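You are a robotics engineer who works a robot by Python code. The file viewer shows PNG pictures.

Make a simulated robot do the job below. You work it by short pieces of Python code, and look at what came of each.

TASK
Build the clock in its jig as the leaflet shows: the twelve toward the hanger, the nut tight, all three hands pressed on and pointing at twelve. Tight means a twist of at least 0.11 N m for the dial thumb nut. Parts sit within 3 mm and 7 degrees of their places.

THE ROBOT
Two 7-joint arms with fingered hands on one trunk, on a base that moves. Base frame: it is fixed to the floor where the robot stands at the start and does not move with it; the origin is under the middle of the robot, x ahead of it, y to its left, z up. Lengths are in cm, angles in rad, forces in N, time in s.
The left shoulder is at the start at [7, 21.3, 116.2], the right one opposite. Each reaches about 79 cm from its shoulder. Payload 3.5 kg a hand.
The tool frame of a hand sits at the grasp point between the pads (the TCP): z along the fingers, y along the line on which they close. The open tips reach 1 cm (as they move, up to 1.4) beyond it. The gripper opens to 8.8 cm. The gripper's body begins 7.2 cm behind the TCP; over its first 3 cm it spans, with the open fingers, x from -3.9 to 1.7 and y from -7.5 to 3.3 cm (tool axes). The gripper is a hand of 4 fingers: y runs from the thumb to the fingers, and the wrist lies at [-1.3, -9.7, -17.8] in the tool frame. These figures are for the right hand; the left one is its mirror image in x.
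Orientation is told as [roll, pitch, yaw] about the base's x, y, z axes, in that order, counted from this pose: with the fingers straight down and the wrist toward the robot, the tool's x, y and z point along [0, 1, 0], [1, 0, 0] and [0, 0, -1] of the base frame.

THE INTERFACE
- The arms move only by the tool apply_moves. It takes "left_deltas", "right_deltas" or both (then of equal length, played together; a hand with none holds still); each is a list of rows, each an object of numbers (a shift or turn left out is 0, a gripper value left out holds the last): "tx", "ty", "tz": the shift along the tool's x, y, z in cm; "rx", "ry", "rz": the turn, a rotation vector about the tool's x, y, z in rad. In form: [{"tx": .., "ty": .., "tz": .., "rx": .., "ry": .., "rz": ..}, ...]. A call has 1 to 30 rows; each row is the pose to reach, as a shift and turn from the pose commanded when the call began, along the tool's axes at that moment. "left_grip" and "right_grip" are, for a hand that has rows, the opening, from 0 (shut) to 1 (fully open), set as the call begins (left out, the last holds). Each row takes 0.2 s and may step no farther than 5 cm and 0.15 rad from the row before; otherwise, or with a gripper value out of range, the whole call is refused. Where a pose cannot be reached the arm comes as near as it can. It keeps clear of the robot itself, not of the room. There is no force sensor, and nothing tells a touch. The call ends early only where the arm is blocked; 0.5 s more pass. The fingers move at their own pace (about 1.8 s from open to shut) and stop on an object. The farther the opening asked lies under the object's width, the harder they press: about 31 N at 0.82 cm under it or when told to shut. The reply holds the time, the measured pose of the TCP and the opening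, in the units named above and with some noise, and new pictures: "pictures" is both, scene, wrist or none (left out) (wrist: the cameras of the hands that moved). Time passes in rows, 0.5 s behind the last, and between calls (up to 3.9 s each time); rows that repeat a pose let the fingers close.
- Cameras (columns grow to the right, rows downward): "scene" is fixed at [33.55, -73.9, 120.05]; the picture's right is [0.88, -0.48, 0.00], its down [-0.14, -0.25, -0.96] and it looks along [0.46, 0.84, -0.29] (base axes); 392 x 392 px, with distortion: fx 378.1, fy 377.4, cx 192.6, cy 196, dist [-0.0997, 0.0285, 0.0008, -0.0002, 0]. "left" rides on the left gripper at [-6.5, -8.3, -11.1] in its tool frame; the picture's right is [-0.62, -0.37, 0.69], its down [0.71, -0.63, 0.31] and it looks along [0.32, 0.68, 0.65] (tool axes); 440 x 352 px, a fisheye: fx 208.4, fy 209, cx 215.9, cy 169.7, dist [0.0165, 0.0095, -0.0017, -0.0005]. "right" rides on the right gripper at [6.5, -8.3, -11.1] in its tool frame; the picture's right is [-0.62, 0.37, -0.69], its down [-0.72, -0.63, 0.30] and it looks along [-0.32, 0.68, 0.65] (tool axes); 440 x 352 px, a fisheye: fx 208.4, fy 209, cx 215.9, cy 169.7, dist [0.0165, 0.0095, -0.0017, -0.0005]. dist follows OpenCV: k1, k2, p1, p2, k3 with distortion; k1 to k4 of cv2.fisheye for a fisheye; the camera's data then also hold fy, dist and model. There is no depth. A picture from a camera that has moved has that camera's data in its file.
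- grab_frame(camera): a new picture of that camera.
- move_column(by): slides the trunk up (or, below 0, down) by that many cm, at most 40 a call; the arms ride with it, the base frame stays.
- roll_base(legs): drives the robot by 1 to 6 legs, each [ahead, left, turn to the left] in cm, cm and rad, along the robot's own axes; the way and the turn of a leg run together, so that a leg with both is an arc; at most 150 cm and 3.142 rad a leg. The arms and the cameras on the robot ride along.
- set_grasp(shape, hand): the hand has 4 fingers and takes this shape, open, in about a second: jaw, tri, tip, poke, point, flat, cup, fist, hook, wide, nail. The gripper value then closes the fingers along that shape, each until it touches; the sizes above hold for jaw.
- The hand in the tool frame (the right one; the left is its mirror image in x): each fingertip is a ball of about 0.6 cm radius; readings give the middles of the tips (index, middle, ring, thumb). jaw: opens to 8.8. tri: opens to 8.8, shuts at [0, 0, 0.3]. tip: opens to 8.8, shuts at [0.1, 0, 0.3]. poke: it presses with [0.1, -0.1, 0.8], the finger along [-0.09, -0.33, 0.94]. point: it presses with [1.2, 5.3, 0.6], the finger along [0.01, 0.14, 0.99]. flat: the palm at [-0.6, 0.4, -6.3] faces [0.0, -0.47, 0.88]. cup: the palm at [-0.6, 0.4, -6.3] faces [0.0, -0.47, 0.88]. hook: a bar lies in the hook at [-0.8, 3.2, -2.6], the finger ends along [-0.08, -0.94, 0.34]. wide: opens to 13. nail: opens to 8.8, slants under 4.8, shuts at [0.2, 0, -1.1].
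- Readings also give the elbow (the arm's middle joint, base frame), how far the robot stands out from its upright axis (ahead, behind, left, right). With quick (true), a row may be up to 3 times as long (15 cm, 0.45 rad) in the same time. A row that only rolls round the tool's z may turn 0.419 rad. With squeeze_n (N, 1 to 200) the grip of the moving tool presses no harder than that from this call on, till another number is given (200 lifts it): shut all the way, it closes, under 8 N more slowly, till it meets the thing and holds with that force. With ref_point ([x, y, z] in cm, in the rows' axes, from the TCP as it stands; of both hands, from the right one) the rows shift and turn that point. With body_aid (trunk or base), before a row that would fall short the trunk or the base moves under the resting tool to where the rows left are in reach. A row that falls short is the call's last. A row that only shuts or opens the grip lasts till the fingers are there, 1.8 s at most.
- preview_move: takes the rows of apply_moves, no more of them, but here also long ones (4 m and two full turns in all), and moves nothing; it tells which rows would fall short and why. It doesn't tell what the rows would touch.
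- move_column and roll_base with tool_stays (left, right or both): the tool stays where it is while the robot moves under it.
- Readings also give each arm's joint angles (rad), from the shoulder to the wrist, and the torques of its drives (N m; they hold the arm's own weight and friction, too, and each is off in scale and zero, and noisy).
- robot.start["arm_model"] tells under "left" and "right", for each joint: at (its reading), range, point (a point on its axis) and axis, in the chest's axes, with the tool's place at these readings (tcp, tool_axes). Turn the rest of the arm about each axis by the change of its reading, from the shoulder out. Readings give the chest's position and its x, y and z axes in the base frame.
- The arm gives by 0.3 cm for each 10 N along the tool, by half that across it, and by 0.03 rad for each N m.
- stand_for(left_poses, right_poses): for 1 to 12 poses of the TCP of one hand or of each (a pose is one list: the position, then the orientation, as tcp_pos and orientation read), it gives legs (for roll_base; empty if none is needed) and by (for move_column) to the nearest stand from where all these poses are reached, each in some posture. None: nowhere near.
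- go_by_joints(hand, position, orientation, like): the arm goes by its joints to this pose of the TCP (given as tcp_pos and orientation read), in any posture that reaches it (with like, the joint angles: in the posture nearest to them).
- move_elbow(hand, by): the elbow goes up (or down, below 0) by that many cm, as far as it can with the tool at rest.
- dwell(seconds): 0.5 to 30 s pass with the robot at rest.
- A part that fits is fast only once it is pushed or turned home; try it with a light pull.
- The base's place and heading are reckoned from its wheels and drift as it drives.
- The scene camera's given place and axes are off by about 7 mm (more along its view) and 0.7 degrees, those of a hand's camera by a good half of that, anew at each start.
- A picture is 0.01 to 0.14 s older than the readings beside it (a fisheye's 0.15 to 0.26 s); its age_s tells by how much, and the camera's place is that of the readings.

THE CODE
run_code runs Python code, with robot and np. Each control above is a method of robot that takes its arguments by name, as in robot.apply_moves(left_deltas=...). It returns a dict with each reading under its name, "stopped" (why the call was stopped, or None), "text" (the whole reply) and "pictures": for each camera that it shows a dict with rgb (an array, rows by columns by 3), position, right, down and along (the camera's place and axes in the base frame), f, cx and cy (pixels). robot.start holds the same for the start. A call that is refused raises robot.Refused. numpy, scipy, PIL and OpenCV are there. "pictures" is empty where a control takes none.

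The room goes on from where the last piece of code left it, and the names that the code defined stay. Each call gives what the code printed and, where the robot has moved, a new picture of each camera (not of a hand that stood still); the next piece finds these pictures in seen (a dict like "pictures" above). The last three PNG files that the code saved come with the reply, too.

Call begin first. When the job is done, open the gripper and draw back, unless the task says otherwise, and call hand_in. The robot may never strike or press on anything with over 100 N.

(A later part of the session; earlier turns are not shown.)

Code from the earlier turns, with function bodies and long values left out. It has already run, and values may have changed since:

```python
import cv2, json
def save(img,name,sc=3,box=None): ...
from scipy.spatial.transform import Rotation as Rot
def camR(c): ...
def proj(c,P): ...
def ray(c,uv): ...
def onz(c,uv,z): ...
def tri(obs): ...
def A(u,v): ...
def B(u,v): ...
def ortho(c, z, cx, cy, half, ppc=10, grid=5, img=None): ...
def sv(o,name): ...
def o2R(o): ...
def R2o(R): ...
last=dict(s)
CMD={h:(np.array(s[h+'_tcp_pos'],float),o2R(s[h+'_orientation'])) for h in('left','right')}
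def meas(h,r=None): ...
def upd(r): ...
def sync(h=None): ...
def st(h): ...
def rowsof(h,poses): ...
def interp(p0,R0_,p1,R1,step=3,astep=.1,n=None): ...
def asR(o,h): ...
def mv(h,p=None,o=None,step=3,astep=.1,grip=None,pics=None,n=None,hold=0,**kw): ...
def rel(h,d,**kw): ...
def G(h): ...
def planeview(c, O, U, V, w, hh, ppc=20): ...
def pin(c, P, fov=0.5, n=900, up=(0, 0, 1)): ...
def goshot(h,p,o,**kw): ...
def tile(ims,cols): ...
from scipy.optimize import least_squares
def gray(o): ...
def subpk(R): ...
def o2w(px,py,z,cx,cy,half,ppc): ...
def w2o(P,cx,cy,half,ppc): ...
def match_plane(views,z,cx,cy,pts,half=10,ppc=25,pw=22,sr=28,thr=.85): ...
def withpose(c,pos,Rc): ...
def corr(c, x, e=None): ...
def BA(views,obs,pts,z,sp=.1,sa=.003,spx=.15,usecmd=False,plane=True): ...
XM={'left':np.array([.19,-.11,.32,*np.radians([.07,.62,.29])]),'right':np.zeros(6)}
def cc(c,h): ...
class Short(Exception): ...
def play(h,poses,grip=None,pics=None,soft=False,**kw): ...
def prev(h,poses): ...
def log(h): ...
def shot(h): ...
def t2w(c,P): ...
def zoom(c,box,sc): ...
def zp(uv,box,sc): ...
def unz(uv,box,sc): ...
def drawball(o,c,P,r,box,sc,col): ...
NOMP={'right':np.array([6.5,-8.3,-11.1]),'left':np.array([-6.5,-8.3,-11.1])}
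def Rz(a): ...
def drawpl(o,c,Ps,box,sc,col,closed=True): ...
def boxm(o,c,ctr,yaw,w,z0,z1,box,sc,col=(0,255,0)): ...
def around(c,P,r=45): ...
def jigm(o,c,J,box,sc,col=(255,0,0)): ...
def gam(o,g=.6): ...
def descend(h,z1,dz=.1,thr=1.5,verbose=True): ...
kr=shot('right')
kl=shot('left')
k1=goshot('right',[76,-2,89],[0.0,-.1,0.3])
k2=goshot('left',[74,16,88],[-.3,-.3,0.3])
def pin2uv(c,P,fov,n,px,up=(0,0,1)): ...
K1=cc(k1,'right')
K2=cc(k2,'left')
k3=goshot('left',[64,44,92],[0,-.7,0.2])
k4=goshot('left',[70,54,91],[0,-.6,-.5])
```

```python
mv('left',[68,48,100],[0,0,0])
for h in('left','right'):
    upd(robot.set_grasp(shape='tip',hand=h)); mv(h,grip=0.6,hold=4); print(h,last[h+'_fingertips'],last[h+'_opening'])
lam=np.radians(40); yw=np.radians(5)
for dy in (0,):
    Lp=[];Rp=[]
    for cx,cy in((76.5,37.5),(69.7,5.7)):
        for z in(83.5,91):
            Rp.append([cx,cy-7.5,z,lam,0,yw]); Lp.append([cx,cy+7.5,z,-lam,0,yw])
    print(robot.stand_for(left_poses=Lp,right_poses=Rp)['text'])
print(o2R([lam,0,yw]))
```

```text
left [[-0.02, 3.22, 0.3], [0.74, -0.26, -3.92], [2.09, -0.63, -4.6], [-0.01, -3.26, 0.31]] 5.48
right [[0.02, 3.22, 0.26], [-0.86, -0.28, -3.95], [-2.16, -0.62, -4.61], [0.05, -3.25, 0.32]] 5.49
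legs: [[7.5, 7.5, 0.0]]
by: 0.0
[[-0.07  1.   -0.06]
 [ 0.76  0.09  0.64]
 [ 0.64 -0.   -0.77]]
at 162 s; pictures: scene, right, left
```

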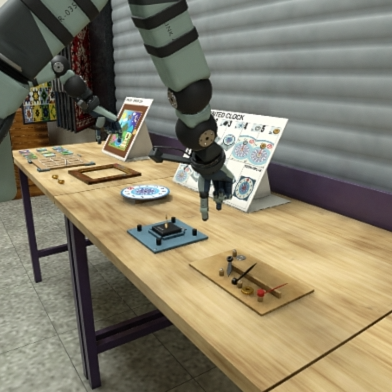

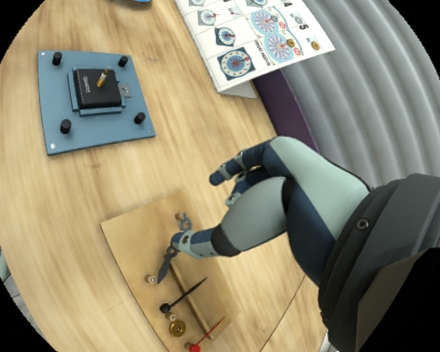

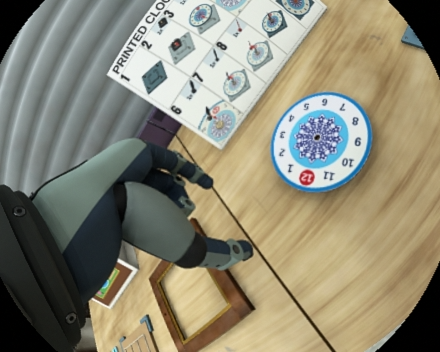

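```python
mv('right',[70,-12,98],[0,0,0.4])
r=upd(robot.roll_base(legs=[[3,13,0]])); sync(); print(r['robot x, y, heading'],r['chest position']); st('right'); st('left')
oR=[lam,0,yw]; oL=[-lam,0,yw]
print(prev('right',[([76,25,95],oR),([76.5,30,83.5],oR),([76.5,30,91],oR),([69.7,-1.5,91],oR),([69.7,-1.5,83.5],oR)]))
print(prev('left',[([76,50,95],oL),([76.5,45,83.5],oL),([76.5,45,91],oL),([69.7,13,91],oL),([69.7,13,83.5],oL)]))
for p,o in [([80,28,98],[0,0,0.3]),([80,30,95],[0,0,-.2]),([78,36,95],[0,0,.8]),([76,38,96],[0,0,1.5]),([74,32,94],[0,-.4,.8]),([78,30,96],[.5,0,.3]),([78,30,97],[0,.4,.8])]:
    print(p,o,prev('right',[(p,o)])[:60])
```

```text
[25.8, 12.92, 0.024] [26.38, 12.95, 115.92]
right t 164.3 pos [73.13, 1.34, 97.91] ori [0.001, 0.001, 0.403] open 5.49 | cmd [73.13  1.34 97.91] [0.001, 0.001, 0.403]
left t 164.3 pos [70.86, 61.11, 100.01] ori [-0.003, 0.004, 0.002] open 5.48 | cmd [ 70.86  61.11 100.01] [-0.003, 0.004, 0.002]
every row is in reach
every row is in reach
[80, 28, 98] [0, 0, 0.3] every row is in reach
[80, 30, 95] [0, 0, -0.2] right hand would fall short: row 1 (row 1: joint 2 at its en
[78, 36, 95] [0, 0, 0.8] every row is in reach
[76, 38, 96] [0, 0, 1.5] right hand would fall short: row 1 (row 1: the arm would mee
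[74, 32, 94] [0, -0.4, 0.8] every row is in reach
[78, 30, 96] [0.5, 0, 0.3] every row is in reach
[78, 30, 97] [0, 0.4, 0.8] right hand would fall short: row 1 (row 1: the arm would mee
at 164 s; pictures: scene, right, left
```

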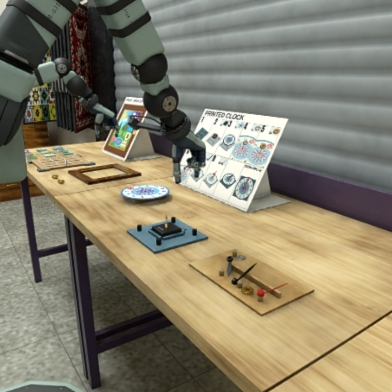

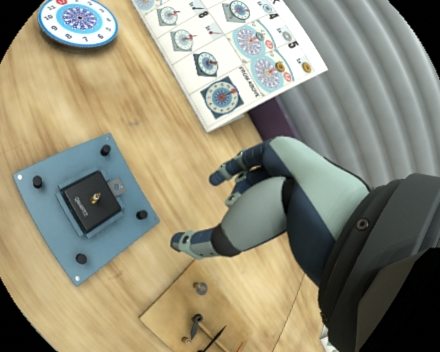

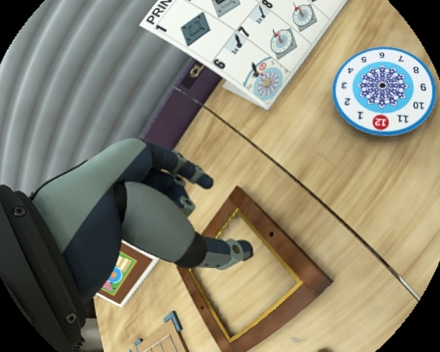

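```python
def goshot(h,p,o,**kw):
    t=prev(h,[(p,o)])
    if 'every row' not in t: print(p,o,t[:100]); return None
    mv(h,p,o,hold=1,**kw); return shot(h)
VD2=[]
for p,o in [([80,28,98],[0,0,0.3]),([79,28,92],[0,0,0.1]),([78,36,95],[0,0,.8]),([76,37,94],[0,0,1.2]),([74,32,92],[0,-.4,.8]),([76,30,91],[0,-.5,.1]),([76,34,94],[.4,.3,.8]),([78,30,96],[.5,0,.3]),([77,32,89],[.7,0,.09]),([76,34,91],[.8,-.2,.6])]:
    c=goshot('right',p,o)
    if c: VD2.append(c)
mv('right',[74,16,94],oR)
VD3=[]
for p,o in [([80,46,96],[0,0,0]),([79,47,91],[0,0,.4]),([78,38,93],[0,0,-.8]),([76,42,94],[-.5,0,-.3]),([77,43,89],[-.7,0,.09]),([75,42,91],[-.7,-.3,-.5]),([77,44,93],[-.3,.3,0.1]),([76,44,91],[0,-.5,0.0])]:
    c=goshot('left',p,o)
    if c: VD3.append(c)
mv('left',[76,52,93],oL)
sv(tile([ortho(cc(c,c['h']),84.4,76.5,37.5,9,13,5) for c in VD2+VD3],5),'a.png')
```

```text
at 207 s; pictures: scene, right, left, a.png
```

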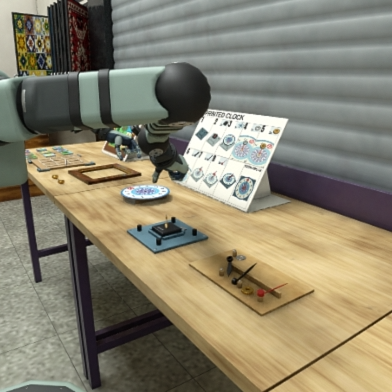

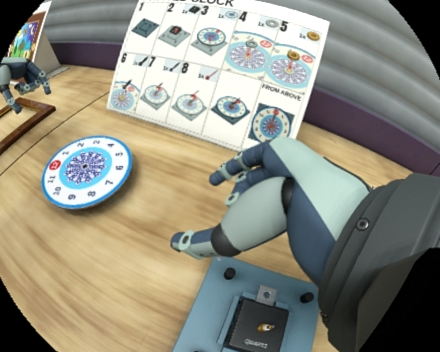

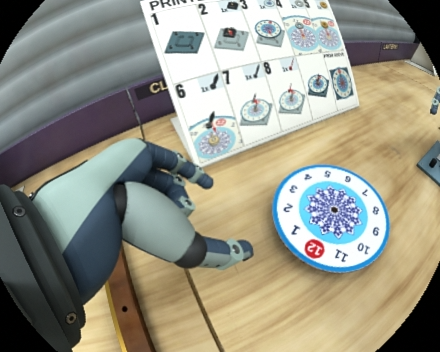

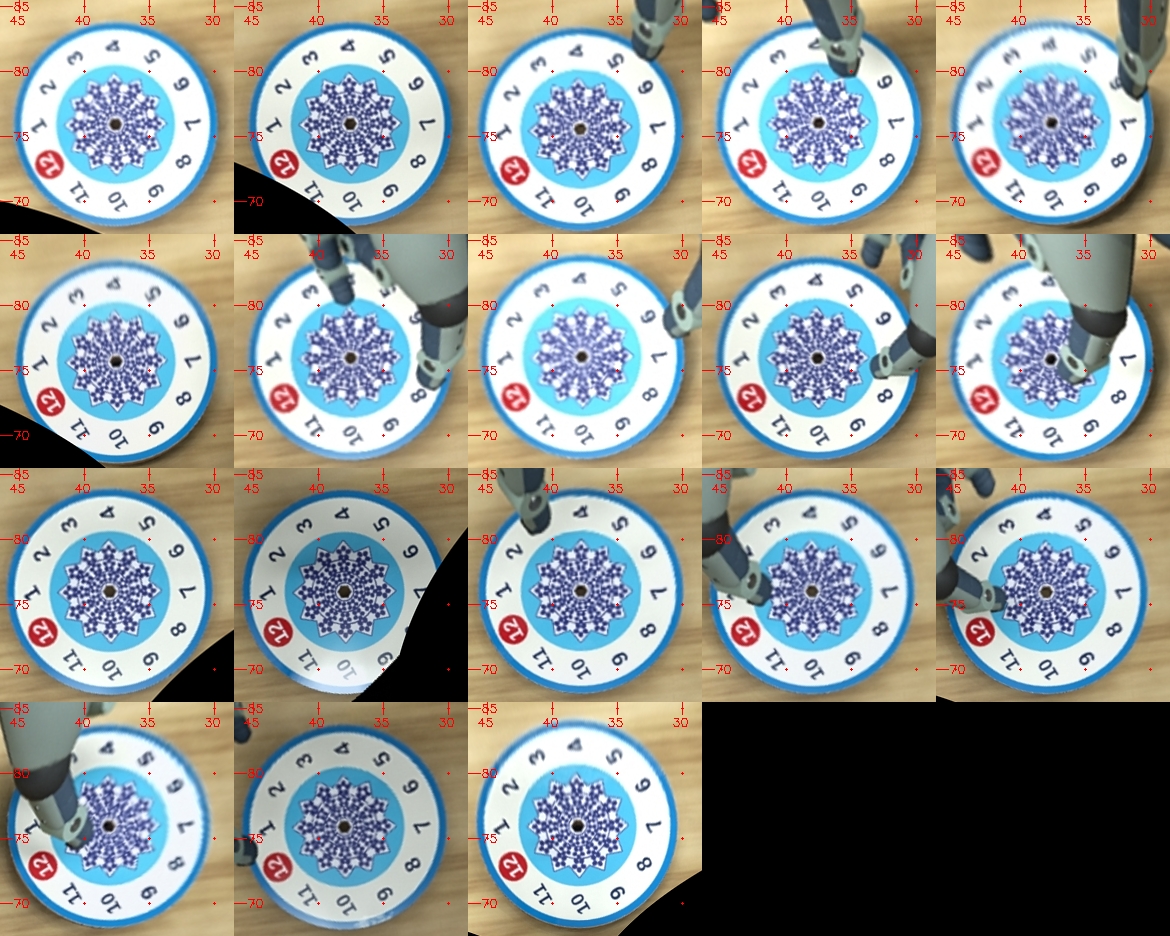

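```python
VA=VD3[:1]+VD3[1:]+VD2
dc=np.array([76.05,38.0]); a0=122
pts=[dc+5.75*np.array([np.cos(a),np.sin(a)]) for a in np.radians(a0+30*np.arange(12))]+[dc+3.2*np.array([np.cos(a),np.sin(a)]) for a in np.radians(2+30*np.arange(12))]+[dc]
obs=match_plane([cc(c,c['h']) for c in VA],84.4,76,37.8,pts,pw=20,sr=22,thr=.88); print(len(obs),np.bincount([o[0] for o in obs]))
def BA2(views,obs,pts,z,sp=.07,sa=.0015,spx=.1,so=.1):
    n=len(views);m=len(pts); H=[0 if c['h']=='left' else 1 for c in views]
    I=np.array([o[0] for o in obs]);J=np.array([o[1] for o in obs]);UV=np.array([o[2] for o in obs])
    def un(v): return v[:12].reshape(2,6),v[12:15],v[15:15+6*n].reshape(n,6),v[15+6*n:].reshape(m,3)
    def f(v):
        X,of,E,P=un(v); res=[]
        for i in range(n):
            k=I==i; e=E[i].copy(); e[:3]+=of*(1 if H[i] else -1)
            res.append(((proj(corr(views[i],X[H[i]],e),P[J[k]])-UV[k])/spx).ravel())
        res+= [(E[:,:3]/sp).ravel(),(E[:,3:]/sa).ravel(),X[:,:3].ravel()/.3,X[:,3:].ravel()/.006,of/so,(P[:,2]-P[:,2].mean())/.005]
        return np.concatenate(res)
    v0=np.concatenate([XM['left'],XM['right'],np.zeros(3+6*n),np.array([[p[0],p[1],z] for p in pts]).ravel()])
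    r=least_squares(f,v0,loss='soft_l1',x_scale='jac'); X,of,E,P=un(r.x)
    res=f(r.x)[:2*len(obs)]*spx; sd=np.sqrt(np.diag(np.linalg.pinv(r.jac.T@r.jac)))
    print('rms',res.std().round(3),'of',of)
    for i in (0,1): print(X[i,:3],np.degrees(X[i,3:]),'sd',sd[6*i:6*i+3])
    return X,of,E,P
X,of,E,P=BA2(VA,obs,pts,84.4); print(np.c_[E[:,:3],np.degrees(E[:,3:])]); print(P[-1],P[:12].mean(0),np.linalg.norm(P[:12]-P[-1],axis=1).mean())
```

```text
412 [25 22 24 22 23 19 25 25 25 25 25 22 20 25 20 25 24 16]
rms 0.045 of [ 0.03  0.03 -0.03]
[ 0.17 -0.26  0.35] [0.14 0.81 0.13] sd [0.08 0.08 0.1 ]
[ 0.4  -0.06 -0.59] [-0.34  0.2  -0.26] sd [0.08 0.07 0.11]
[[ 0.01 -0.03 -0.11  0.    0.01 -0.08]
 [-0.03 -0.05  0.02 -0.03  0.02 -0.07]
 [ 0.02 -0.01 -0.01  0.01 -0.01  1.55]
 [-0.    0.02 -0.04  0.03  0.04  0.  ]
 [-0.12  0.01 -0.    0.   -0.1   0.15]
 [-0.08 -0.01  0.02  0.08 -0.02  0.28]
 [ 0.06 -0.01  0.01  0.   -0.03 -0.05]
 [ 0.15  0.07  0.52 -0.45  1.89 -0.25]
 [ 0.02 -0.04  0.08 -0.01  0.01  0.02]
 [-0.03  0.03  0.03 -0.    0.06  0.14]
 [ 0.13 -0.02 -0.11 -0.03 -0.53 -1.3 ]
 [-0.    0.1  -0.15  0.11 -0.01 -0.12]
 [-0.13 -0.17  0.06 -0.01  0.1   0.37]
 [ 0.14  0.06 -0.02  0.07  0.04 -0.04]
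 [-0.01  0.09  0.01  0.04 -0.   -0.02]
 [-0.08 -0.08  0.01 -0.02  0.01 -0.  ]
 [-0.03  0.02  0.05 -0.05  0.01  0.24]
 [ 0.03 -0.04 -0.04  0.02 -0.09 -0.06]]
[76.17 37.77 84.27] [76.16 37.74 84.27] 5.766508193472441
at 207 s; pictures: none, as the robot has not moved
```

```python
keep=[i for i in range(len(VA)) if i not in (2,7,10,12,5)]
VK=[VA[i] for i in keep]; ok=[(keep.index(i),j,u) for i,j,u in obs if i in keep]
X,of,E,P=BA2(VK,ok,pts,84.4); print(np.c_[E[:,:3],np.degrees(E[:,3:])]); print(P[-1],P[:12].mean(0),np.linalg.norm(P[:12]-P[-1],axis=1).mean())
XM['left'],XM['right']=X[0].copy(),X[1].copy()
def goshot(h,p,o,**kw):
    t=prev(h,[(p,o)])
    if 'every row' not in t: print(p,o,t[:100]); return None
    mv(h,p,o,hold=4,**kw); return shot(h)
VKc=[corr(c,X[0 if c['h']=='left' else 1],np.r_[E[i,:3]+of*(1 if c['h']=='right' else -1),E[i,3:]]) for i,c in enumerate(VK)]
zD=P[:,2].mean()
Os=np.array([ortho(c,zD,P[-1][0],P[-1][1],8,60,0) for c in VKc]); med=np.median(Os,0).astype(np.uint8); sv(med,'a.png')
k=shot('right'); box=(150,130,270,280); o=zoom(k,box,6)
for Q in t2w(k,k['ft']): drawball(o,cc(k,'right'),Q,.6,box,6,(0,255,0))
k=shot('left'); box=(160,130,280,280); o2=zoom(k,box,6)
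for Q in t2w(k,k['ft']): drawball(o2,cc(k,'left'),Q,.6,box,6,(0,255,0))
sv(np.hstack([o,o2]),'b.png')
```

```text
rms 0.039 of [-0.01  0.06  0.03]
[ 0.18 -0.22  0.22] [0.25 0.68 0.1 ] sd [0.12 0.12 0.12]
[ 0.4  -0.07 -0.56] [-0.33  0.24 -0.32] sd [0.08 0.07 0.11]
[[ 0.02 -0.   -0.09  0.01  0.01 -0.02]
 [-0.02  0.01  0.06 -0.04  0.03 -0.01]
 [ 0.01 -0.01 -0.04  0.02  0.05 -0.01]
 [-0.07 -0.01  0.04 -0.01 -0.06  0.11]
 [ 0.05 -0.   -0.    0.   -0.02 -0.03]
 [ 0.02 -0.04  0.07 -0.02  0.01  0.01]
 [-0.04  0.02  0.03 -0.01  0.03  0.13]
 [ 0.    0.07 -0.15  0.08 -0.01 -0.14]
 [ 0.16  0.02 -0.03  0.11  0.03 -0.02]
 [-0.01  0.06  0.    0.02  0.   -0.03]
 [-0.09 -0.09  0.01 -0.03  0.02 -0.  ]
 [-0.03  0.01  0.06 -0.05  0.01  0.25]
 [ 0.04 -0.06 -0.04  0.01 -0.07 -0.04]]
[76.14 37.76 84.37] [76.14 37.74 84.37] 5.752118454537129
at 207 s; pictures: a.png, b.png
```

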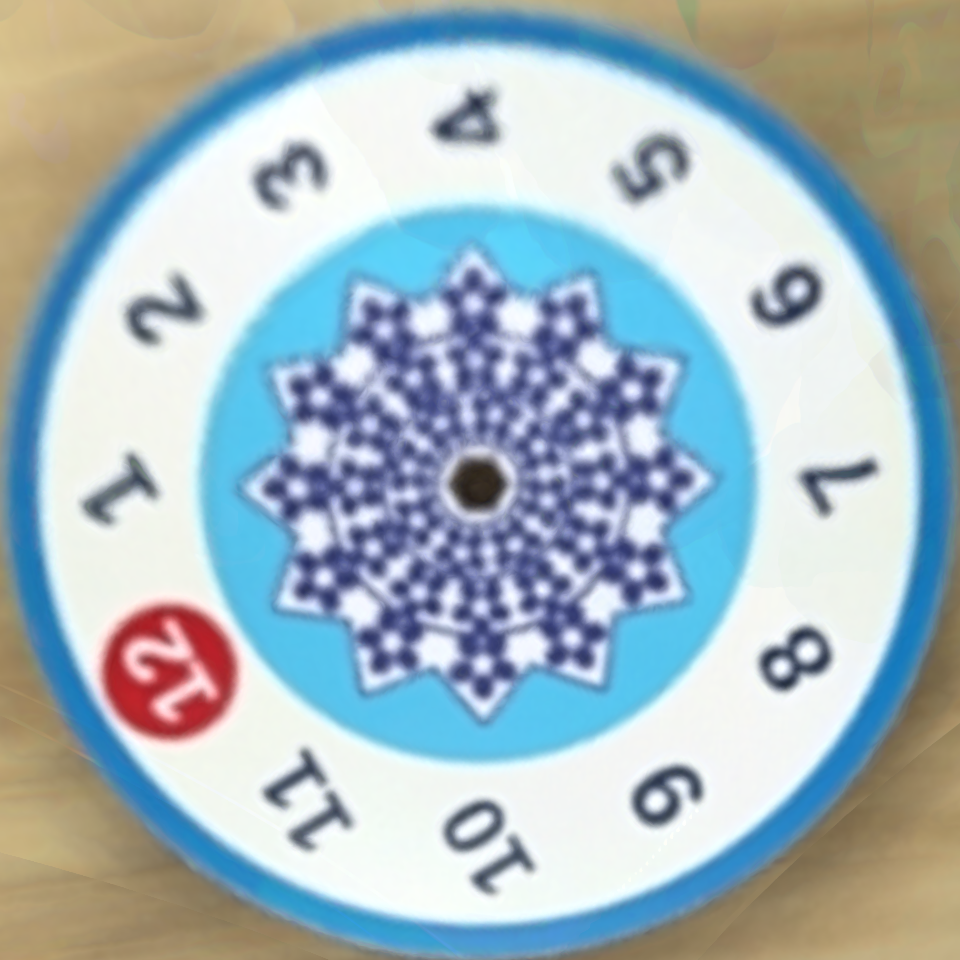

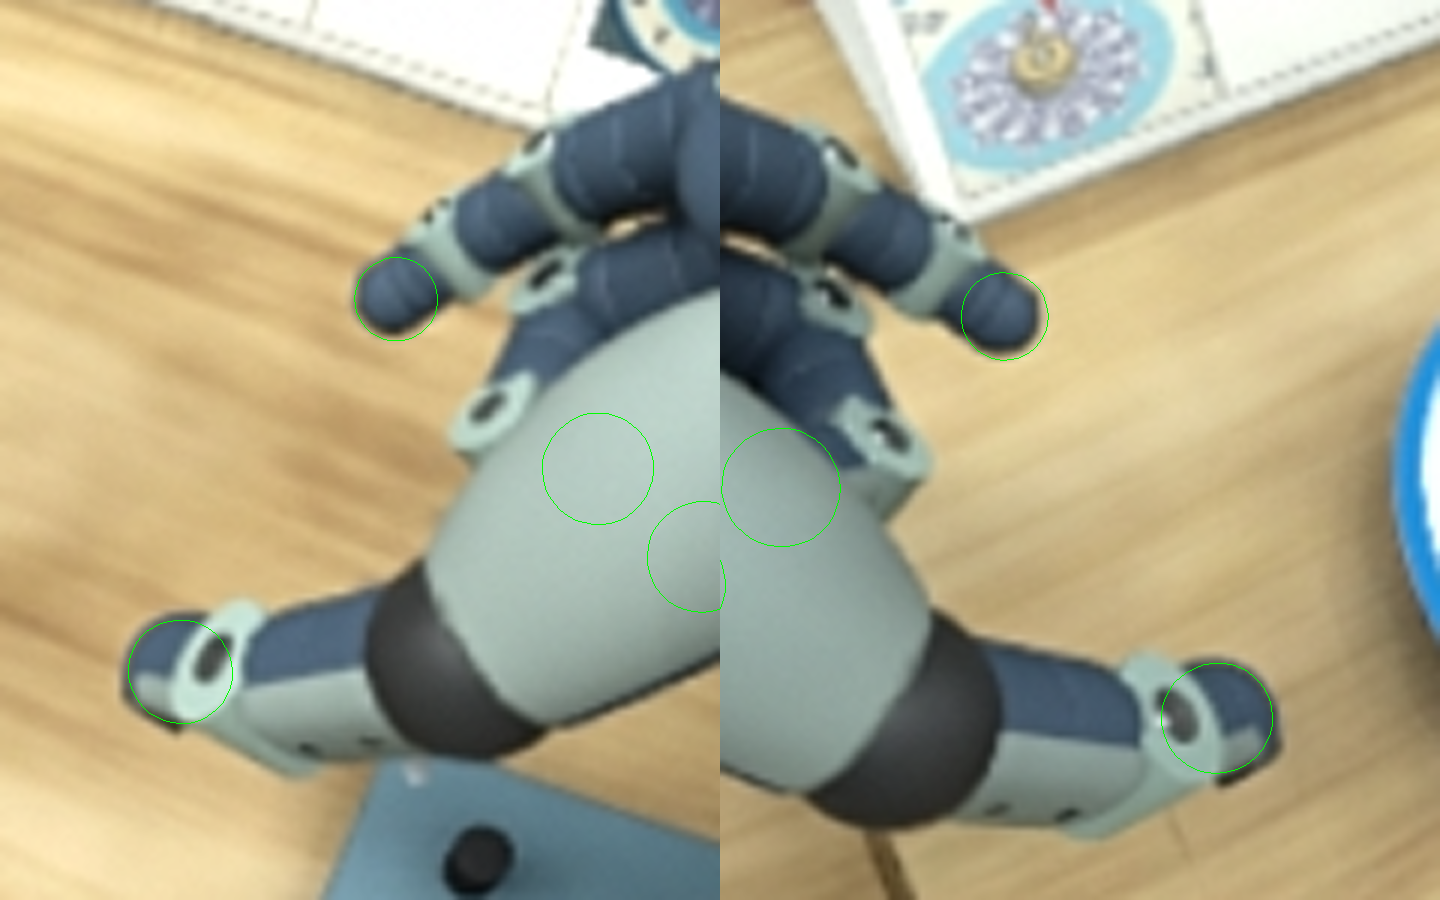

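```python
DC=o2w(479,483.7,zD,P[-1][0],P[-1][1],8,60); DH=np.radians(121.2); print(DC)
TP=25; TH=8.6
def dview(c,p,R,z=0,half=TH,ppc=TP,ctr=(0,0)):
    n=int(round(2*half*ppc)); i=half-(np.arange(n)+.5)/ppc
    Q=np.stack([i[:,None]+0*i[None]+ctr[0],i[None]+0*i[:,None]+ctr[1],np.full((n,n),float(z))],-1)
    uv=proj(c,p+Q@R.T).astype(np.float32); return np.ascontiguousarray(cv2.remap(c['rgb'],uv[...,0],uv[...,1],cv2.INTER_CUBIC))
TM=np.median(np.array([dview(c,DC,Rz(DH)) for c in VKc]),0).astype(np.uint8)
TG=cv2.GaussianBlur(gray(TM),(0,0),1.0)
TPTS=[5.9*np.array([np.cos(a),np.sin(a),0]) for a in np.radians(30*np.arange(12))]+[3.4*np.array([np.cos(a),np.sin(a),0]) for a in np.radians(30*np.arange(12))]+[2.1*np.array([np.cos(a),np.sin(a),0]) for a in np.radians(15+60*np.arange(6))]
def track(c,p,R,srs=(24,8,4),thr=.86,flat=None,pw=19,vb=False):
    p=np.array(p,float); R=np.array(R,float)
    for sr in srs:
        Oi=cv2.GaussianBlur(gray(dview(c,p,R)),(0,0),1.0); A_=[];B_=[]
        for Q in TPTS:
            x,y=np.round(w2o(Q,0,0,TH,TP)).astype(int); T=TG[y-pw:y+pw+1,x-pw:x+pw+1]
            k=subpk(cv2.matchTemplate(Oi[y-pw-sr:y+pw+sr+1,x-pw-sr:x+pw+sr+1],T,cv2.TM_CCOEFF_NORMED))
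            if k and k[2]>(thr if sr<10 else thr-.08):
                A_.append(o2w(x,y,0,0,0,TH,TP)); B_.append(proj(c,p+R@o2w(x-sr+k[0],y-sr+k[1],0,0,0,TH,TP)))
        if len(A_)<5: print('track lost',len(A_)); return None
        A_=np.array(A_);B_=np.array(B_)
        def f(v):
            R2=Rot.from_rotvec(v[3:]).as_matrix()@R
            r=((proj(c,p+v[:3]+A_@R2.T)-B_)/.1).ravel()
            return np.r_[r,R2[:2,2]/(flat or .1)]
        r=least_squares(f,np.zeros(6),loss='cauchy'if sr<10 else 'soft_l1'); p=p+r.x[:3]; R=Rot.from_rotvec(r.x[3:]).as_matrix()@R
    if vb: print('n',len(A_),'med px',(np.median(abs(r.fun[:-2]))*.1).round(3),'pos',p,'rpy',np.degrees(Rot.from_matrix(R).as_euler('xyz')))
    return p,R
def C(k): return cc(k,k['h'])
kr=shot('right');kl=shot('left')
for k in (kr,kl): track(C(k),DC,Rz(DH),vb=True)
g=TM[215,:,:].astype(int); print(g[12:28].tolist(),g[402:418].tolist())
sv(cv2.resize(TM,None,fx=2,fy=2),'a.png')
```

```text
[76.07 37.77 84.37]
n 16 med px 0.039 pos [75.91 37.67 84.39] rpy [  0.15   0.23 121.31]
n 30 med px 0.023 pos [76.12 37.84 84.4 ] rpy [  0.24   0.07 121.33]
[[134, 120, 94], [130, 119, 99], [123, 118, 107], [115, 117, 113], [107, 122, 130], [101, 132, 158], [91, 133, 167], [84, 138, 183], [69, 136, 192], [60, 136, 195], [54, 138, 201], [50, 140, 203], [49, 141, 203], [50, 140, 202], [49, 136, 199], [51, 133, 194]] [[64, 149, 199], [51, 141, 191], [45, 134, 186], [43, 130, 183], [45, 127, 182], [51, 126, 181], [60, 129, 179], [72, 134, 174], [83, 141, 174], [96, 148, 174], [112, 152, 175], [128, 155, 172], [141, 158, 163], [158, 158, 155], [169, 162, 147], [175, 164, 138]]
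at 207 s; pictures: a.png
```

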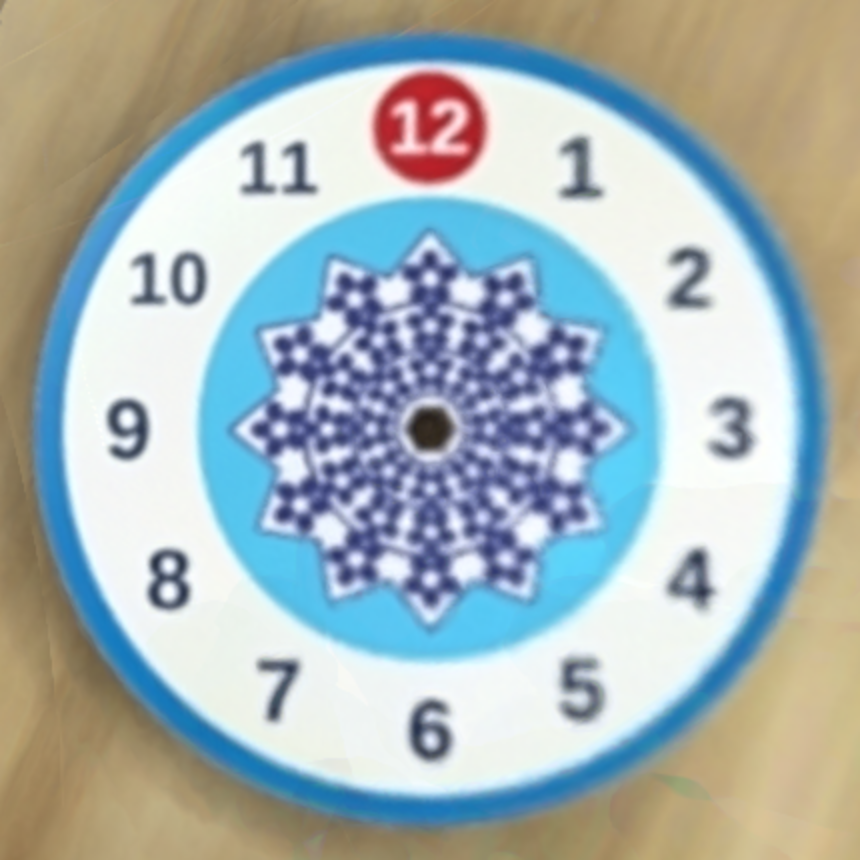

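```python
NOMR={'right':np.array([[-0.62,0.3685,-0.6926],[-0.7144,-0.63,0.3044],[-0.3242,0.6836,0.6539]]),'left':np.array([[-0.62,-0.3685,0.6926],[0.7144,-0.63,0.3044],[0.3242,0.6836,0.6539]])}
for h in NOMR:
    u,_,vt=np.linalg.svd(NOMR[h]); NOMR[h]=u@vt
def Cp(k,pose):
    h=k['h']; p,R=pose; return corr(withpose(k,p+R@NOMP[h],NOMR[h]@R.T),XM[h])
def Cc(k): return Cp(k,k['cmd'])
def play2(PL,PR,**kw):
    r=None
    for i in range(0,len(PL),30):
        a,b=PL[i:i+30],PR[i:i+30]
        r=upd(robot.apply_moves(left_deltas=rowsof('left',a),right_deltas=rowsof('right',b),**kw)); CMD['left']=a[-1];CMD['right']=b[-1]
        if r['stopped'] or 'short' in r['text']:
            print(r['text']); sync(); raise Short()
    return r
def mv2(pl,pr,ol=None,orr=None,step=1.5,hold=3,ease=True,**kw):
    pl=np.array(pl,float);pr=np.array(pr,float); Rl=asR(ol,'left');Rr=asR(orr,'right')
    n=max(len(interp(*CMD['left'],pl,Rl,step,.08)),len(interp(*CMD['right'],pr,Rr,step,.08)))
    if ease and n>2: n=int(n*1.5)+1; ts=(1-np.cos(np.pi*np.arange(1,n+1)/n))/2
    else: ts=np.arange(1,n+1)/n
    def path(h,p,R):
        p0,R0_=CMD[h]; rv=Rot.from_matrix(R0_.T@R).as_rotvec(); return [(p0+(p-p0)*t,R0_@Rot.from_rotvec(rv*t).as_matrix()) for t in list(ts)+[1]*hold]
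    return play2(path('left',pl,Rl),path('right',pr,Rr),**kw)
ey=Rz(yw)@[0,1,0]
def cradle(c,lat,zb):
    out=[]
    for sg,o in((1,oL),(-1,oR)):
        out.append(np.array([c[0],c[1],zb])+sg*lat*ey-0.3*o2R(o)[:,2])
    return out
mv2(*cradle(DC,10,89),oL,oR,step=3); mv2(*cradle(DC,9.3,84.0))
kr=shot('right');kl=shot('left')
for k in (kl,kr): track(C(k),DC,Rz(DH),vb=True); k['D']=track(Cc(k),DC,Rz(DH),vb=True)
log('left');log('right'); print(last['left_fingertips'],last['right_fingertips'])
```

```text
n 30 med px 0.019 pos [76.13 38.01 84.34] rpy [  0.13   0.06 121.17]
n 30 med px 0.019 pos [76.13 37.92 84.31] rpy [  0.26   0.08 121.31]
n 30 med px 0.019 pos [75.97 37.63 84.24] rpy [  0.09   0.17 121.2 ]
n 30 med px 0.019 pos [76.15 37.89 84.17] rpy [  0.12   0.22 121.33]
[75.25 47.23 84.23] [-0.12 -0.08  0.03] [0.0, -0.003, -0.003] tq [8.89, -2.95, 6.36, 0.05, -1.23, -0.13, 0.02] ftz [ 0.3  -3.92 -4.6   0.31] op 5.48
[76.9  28.32 84.23] [-0.03 -0.26  0.04] [0.004, 0.0, -0.004] tq [18.56, -0.62, 4.74, 0.35, -0.77, 0.23, -0.06] ftz [ 0.26 -3.95 -4.61  0.32] op 5.49
[[-0.02, 3.22, 0.3], [0.74, -0.26, -3.92], [2.09, -0.63, -4.6], [-0.01, -3.26, 0.31]] [[0.02, 3.22, 0.26], [-0.86, -0.28, -3.95], [-2.16, -0.62, -4.61], [0.05, -3.25, 0.32]]
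at 212 s; pictures: scene, right, left
```

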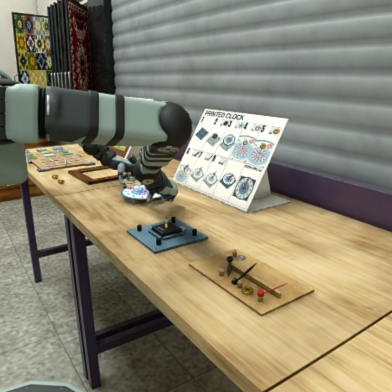

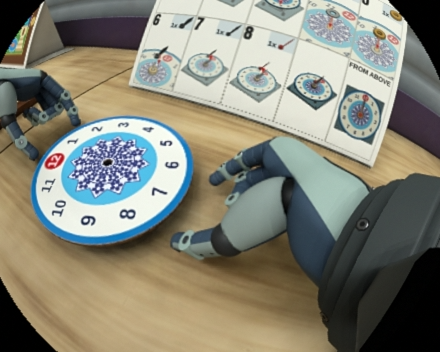

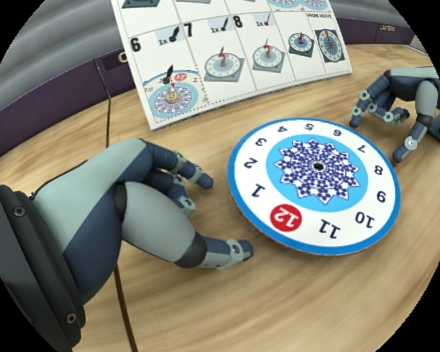

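```python
DL=kl['D'][0]; DR=kr['D'][0]
def cr2(lat,dz,off=(0,0,0)):
    return cradle(DL,lat,DL[2]+dz)[0]+off, cradle(DR,lat,DR[2]+dz)[1]+off
mv2(*cr2(9.0,-1.2),step=.5); log('left');log('right')
mv2(*cr2(7.45,-1.2),step=.4); log('left');log('right')
kr=shot('right');kl=shot('left')
for k in (kl,kr): track(Cc(k),DC,Rz(DH),vb=True)
a=np.hstack([zoom(kl,(150,100,420,290),2.3),zoom(kr,(20,100,290,290),2.3)])
mv2(*cr2(7.45,0.3),step=.25); log('left');log('right')
kr=shot('right');kl=shot('left')
for k in (kl,kr): k['D']=track(Cc(k),DC+[0,0,1.2],Rz(DH),vb=True)
sv(np.vstack([a,np.hstack([zoom(kl,(150,100,420,290),2.3),zoom(kr,(20,100,290,290),2.3)])]),'a.png')
```

```text
[75.33 47.08 83.34] [-0.03 -0.14  0.13] [0.0, -0.003, -0.003] tq [8.69, -2.91, 6.09, 0.35, -1.3, -0.14, 0.02] ftz [ 0.3  -3.92 -4.6   0.31] op 5.48
[76.96 28.73 83.2 ] [-0.13 -0.09  0.06] [0.001, 0.001, -0.003] tq [18.42, -0.89, 4.52, 0.29, -0.81, 0.23, -0.06] ftz [ 0.26 -3.95 -4.61  0.32] op 5.49
[75.47 45.53 83.34] [-0.07 -0.17  0.07] [0.0, -0.003, -0.003] tq [8.66, -3.07, 6.15, 0.09, -1.32, -0.16, 0.01] ftz [ 0.3  -3.92 -4.6   0.31] op 5.48
[76.82 30.28 83.2 ] [-0.07 -0.15 -0.12] [0.003, 0.0, -0.003] tq [18.48, -0.42, 4.56, 0.31, -0.83, 0.22, -0.07] ftz [ 0.26 -3.95 -4.61  0.32] op 5.49
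n 30 med px 0.022 pos [76.23 37.9  84.33] rpy [  0.26   0.06 121.96]
n 30 med px 0.024 pos [76.18 37.78 84.18] rpy [  0.11   0.21 121.99]
[75.47 45.53 84.84] [ 0.08  0.01 -0.  ] [0.0, -0.003, -0.003] tq [8.35, -3.79, 6.58, 0.48, -1.43, -0.18, 0.06] ftz [ 0.29 -3.92 -4.6   0.18] op 5.17
[76.82 30.28 84.7 ] [-0.14 -0.26  0.04] [0.002, -0.001, -0.003] tq [18.35, -0.98, 4.74, 0.09, -0.89, 0.2, -0.06] ftz [ 0.3  -4.08 -4.82  0.26] op 4.87
n 30 med px 0.029 pos [76.42 37.84 85.68] rpy [ -0.43   0.75 123.46]
n 30 med px 0.024 pos [76.56 37.88 85.44] rpy [ -0.56   0.89 123.53]
at 219 s; pictures: scene, right, left, a.png
```

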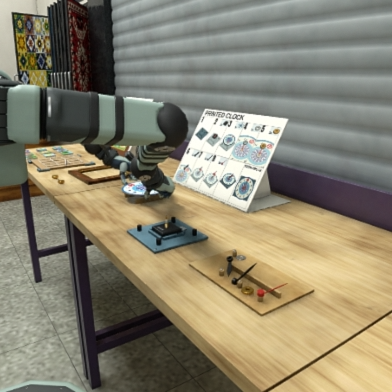

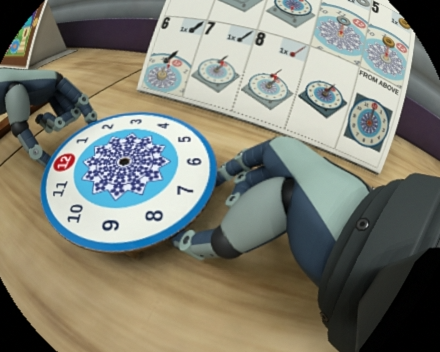

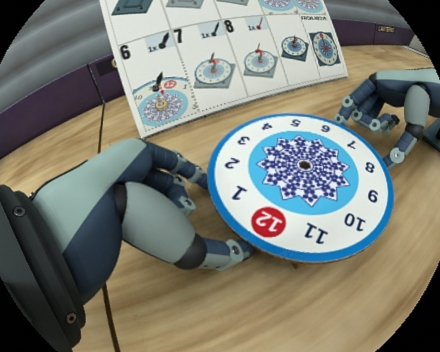

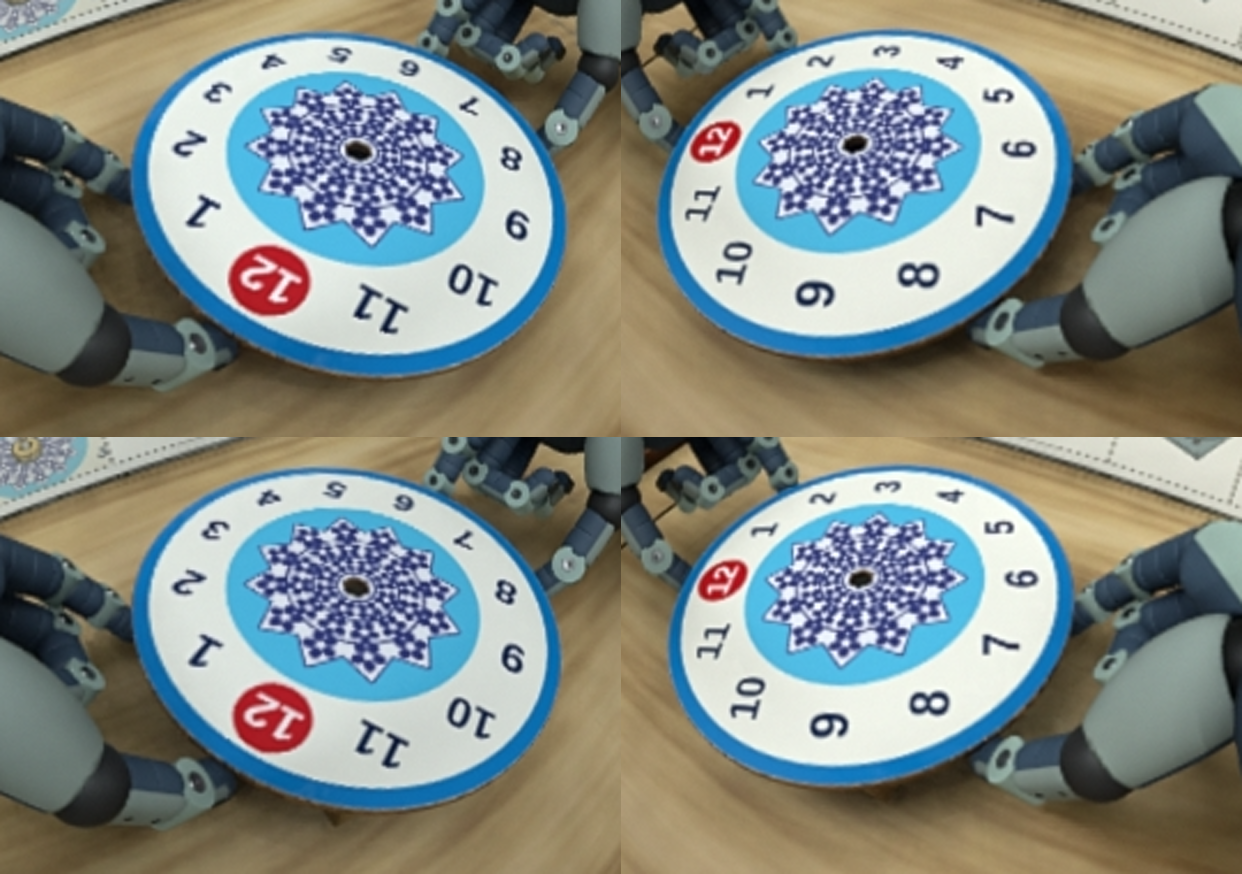

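```python
def trk2(vb=True):
    global kl,kr
    old=(kl,kr); kl=shot('left');kr=shot('right')
    for k,o in zip((kl,kr),old):
        D=k['cmd'][1]@o['cmd'][1].T
        p=k['cmd'][0]+D@(o['D'][0]-o['cmd'][0]); k['D']=track(Cc(k),p,D@o['D'][1],vb=vb)
        if k['D'] is None: k['D']=(p,D@o['D'][1]); raise Short('lost')
        if vb: print('   rel to tcp',k['D'][0]-k['cmd'][0],'open',last[k['h']+'_opening'])
def rel2(d,**kw): return mv2(CMD['left'][0]+d,CMD['right'][0]+d,**kw)
upd(robot.dwell(seconds=3)); trk2()
rel2(np.array([0,0,2.]),step=.4); trk2()
rel2(np.array([0,-3,0.]),step=.5); trk2()
```

```text
n 30 med px 0.023 pos [75.97 37.84 85.66] rpy [  1.88  -1.32 127.43]
   rel to tcp [ 0.5  -7.69  0.81] open 4.88
n 30 med px 0.018 pos [76.07 37.87 85.43] rpy [  1.73  -1.13 127.5 ]
   rel to tcp [-0.75  7.59  0.73] open 4.91
n 30 med px 0.021 pos [76.   37.88 87.67] rpy [  2.39  -1.39 127.76]
   rel to tcp [ 0.53 -7.66  0.83] open 4.93
n 30 med px 0.018 pos [76.04 37.84 87.4 ] rpy [  2.25  -1.24 127.86]
   rel to tcp [-0.78  7.56  0.71] open 4.89
n 30 med px 0.021 pos [75.98 34.9  87.66] rpy [  2.23  -1.58 127.68]
   rel to tcp [ 0.51 -7.63  0.81] open 4.92
n 30 med px 0.021 pos [76.07 34.82 87.45] rpy [  2.08  -1.42 127.8 ]
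   rel to tcp [-0.75  7.54  0.75] open 4.89
at 227 s; pictures: scene, right, left
```

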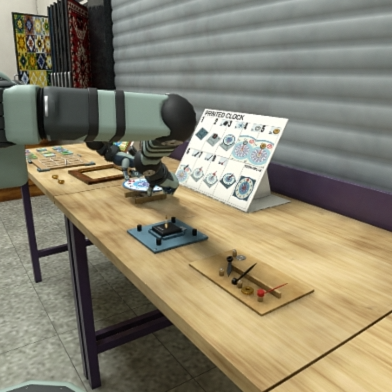

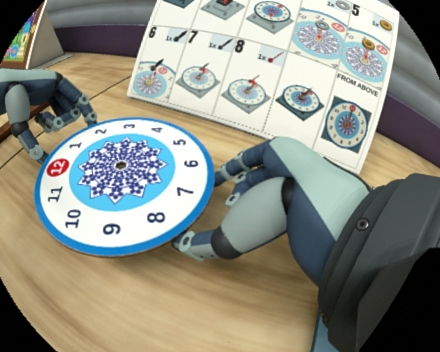

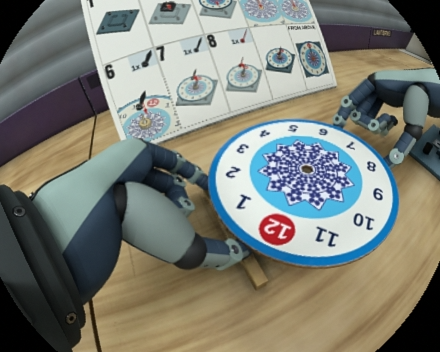

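```python
rel2(np.array([0,0,2.4]),step=.5)
rel2(np.array([-4,-12,0.]),step=.8); trk2(); ka=(kl,kr)
rel2(np.array([-2,-6,0.]),step=.8); trk2(); kb=(kl,kr)
sv(gam(tile([pin(C(k),[69.6,5.9,85.5],.7,600) for k in ka+kb],2),.8),'a.png')
```

```text
n 30 med px 0.023 pos [72.01 22.82 89.96] rpy [  2.58  -1.8  127.92]
   rel to tcp [ 0.55 -7.72  0.72] open 4.95
n 30 med px 0.021 pos [72.04 22.82 89.83] rpy [  2.48  -1.62 128.02]
   rel to tcp [-0.78  7.55  0.73] open 4.9
n 30 med px 0.027 pos [70.03 16.84 89.98] rpy [  2.51  -1.72 128.11]
   rel to tcp [ 0.56 -7.69  0.74] open 4.96
n 30 med px 0.026 pos [70.02 16.78 89.87] rpy [  2.35  -1.61 128.19]
   rel to tcp [-0.8   7.51  0.77] open 4.9
at 239 s; pictures: scene, right, left, a.png
```

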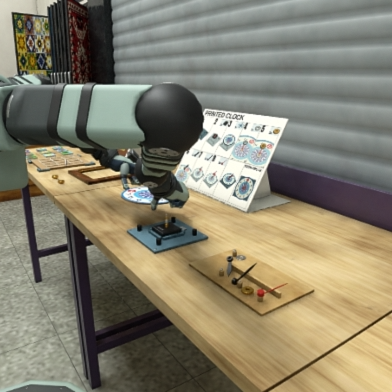

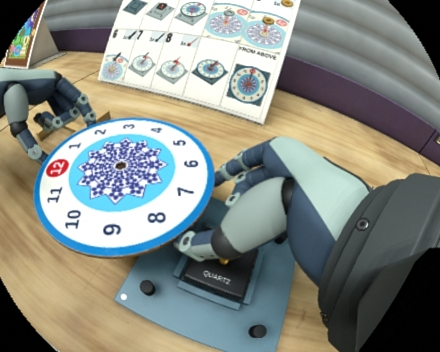

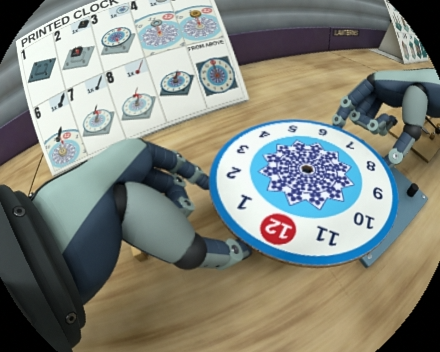

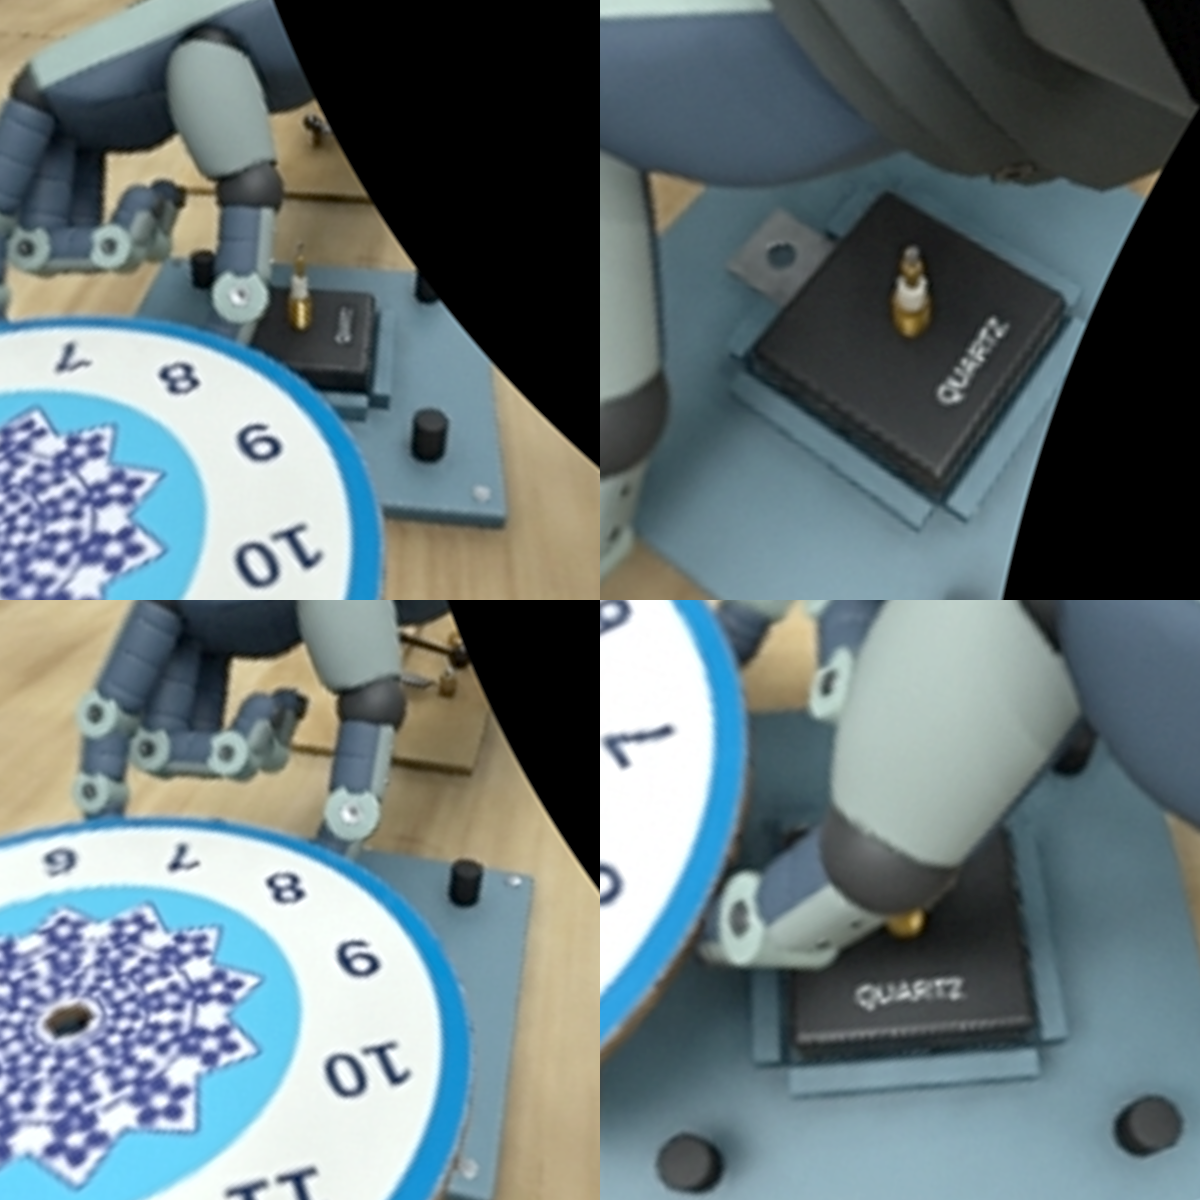

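```python
def reg(k,D):
    # camera of k moved so that its dial lies at pose D
    c=Cc(k); p,R=k['D']; T=D[1]@R.T
    return withpose(c,D[0]+T@(c['position']-p),(T@camR(c).T).T)
def meanD(ks): return (np.mean([k['D'][0] for k in ks],0),Rot.from_matrix(np.array([k['D'][1] for k in ks])).mean().as_matrix())
def tripin(ks,ctr,fov,n,items,D=None,cf=None):
    D=D or meanD(ks); out={}
    for nm,*px in items:
        ob=[(reg(k,D),pin2uv((cf or C)(k),ctr,fov,n,(u[0]%n,u[1]%n))) for k,u in zip(ks,px) if u is not None]
        out[nm],e=tri(ob); print(nm,out[nm],e)
    return out
print(meanD(ka)[0]); o=tripin(ka,[69.6,5.9,85.5],.7,600,[('pin',(300,247),(911,252)),('base',(301,321),(911,320)),('movNL',(370,366),(938,478)),('movNR',(372,296),(1064,298))])
print(meanD(kb)[0]); o=tripin(kb,[69.6,5.9,85.5],.7,600,[('postNR',(465,869),(1151,1124))])
sv(gam(tile([pin(C(k),[69.6,5.9,86],.22,600) for k in ka],2),.8),'a.png')
```

```text
[72.03 22.82 89.89]
pin [69.65  5.94 87.75] [0.3, 0.5]
base [69.57  5.99 84.56] [0.1, 0.2]
movNL [66.56  8.4  84.69] [0.8, 1.1]
movNR [67.31  2.93 84.21] [0.1, 0.1]
[70.03 16.81 89.92]
postNR [65.27  0.64 84.38] [0.4, 0.7]
at 239 s; pictures: a.png
```

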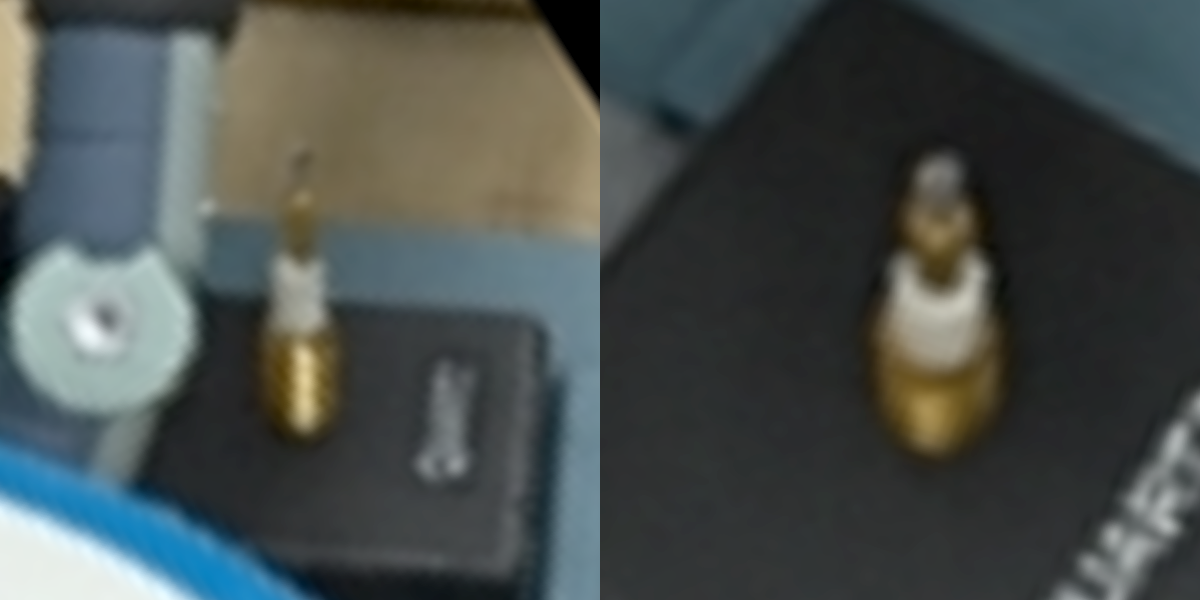

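```python
def rigid2(target,level=False,**kw):
    p,R=meanD((kl,kr)); 
    # dial pose follows the commanded hands since the last look
    p=p+np.mean([CMD[k['h']][0]-k['cmd'][0] for k in (kl,kr)],0)
    T=np.eye(3)
    if level: T=Rot.from_rotvec(np.cross(R[:,2],[0,0,1])).as_matrix()
    t=np.array(target,float)
    return mv2(t+T@(CMD['left'][0]-p),t+T@(CMD['right'][0]-p),T@CMD['left'][1],T@CMD['right'][1],**kw)
rigid2([69.62,5.96,89.9],level=True,step=.6); trk2()
rigid2([69.62,5.96,88.4],step=.3); trk2()
D=meanD((kl,kr)); print(D[0])
sv(gam(tile([pin(C(k),k['D'][0],.25,600) for k in (kl,kr)],2),.8),'a.png')
```

```text
n 30 med px 0.021 pos [69.6   5.96 90.06] rpy [  0.77   0.88 128.12]
   rel to tcp [ 0.5  -7.72  0.84] open 4.96
n 30 med px 0.027 pos [69.6   5.82 89.84] rpy [  0.79   0.88 128.32]
   rel to tcp [-0.86  7.39  0.75] open 4.9
n 30 med px 0.026 pos [69.59  5.98 88.43] rpy [  0.99   0.68 127.94]
   rel to tcp [ 0.47 -7.78  0.76] open 4.97
n 30 med px 0.021 pos [69.65  5.88 88.31] rpy [  0.95   0.73 128.13]
   rel to tcp [-0.82  7.39  0.77] open 4.9
[69.62  5.93 88.37]
at 249 s; pictures: scene, right, left, a.png
```

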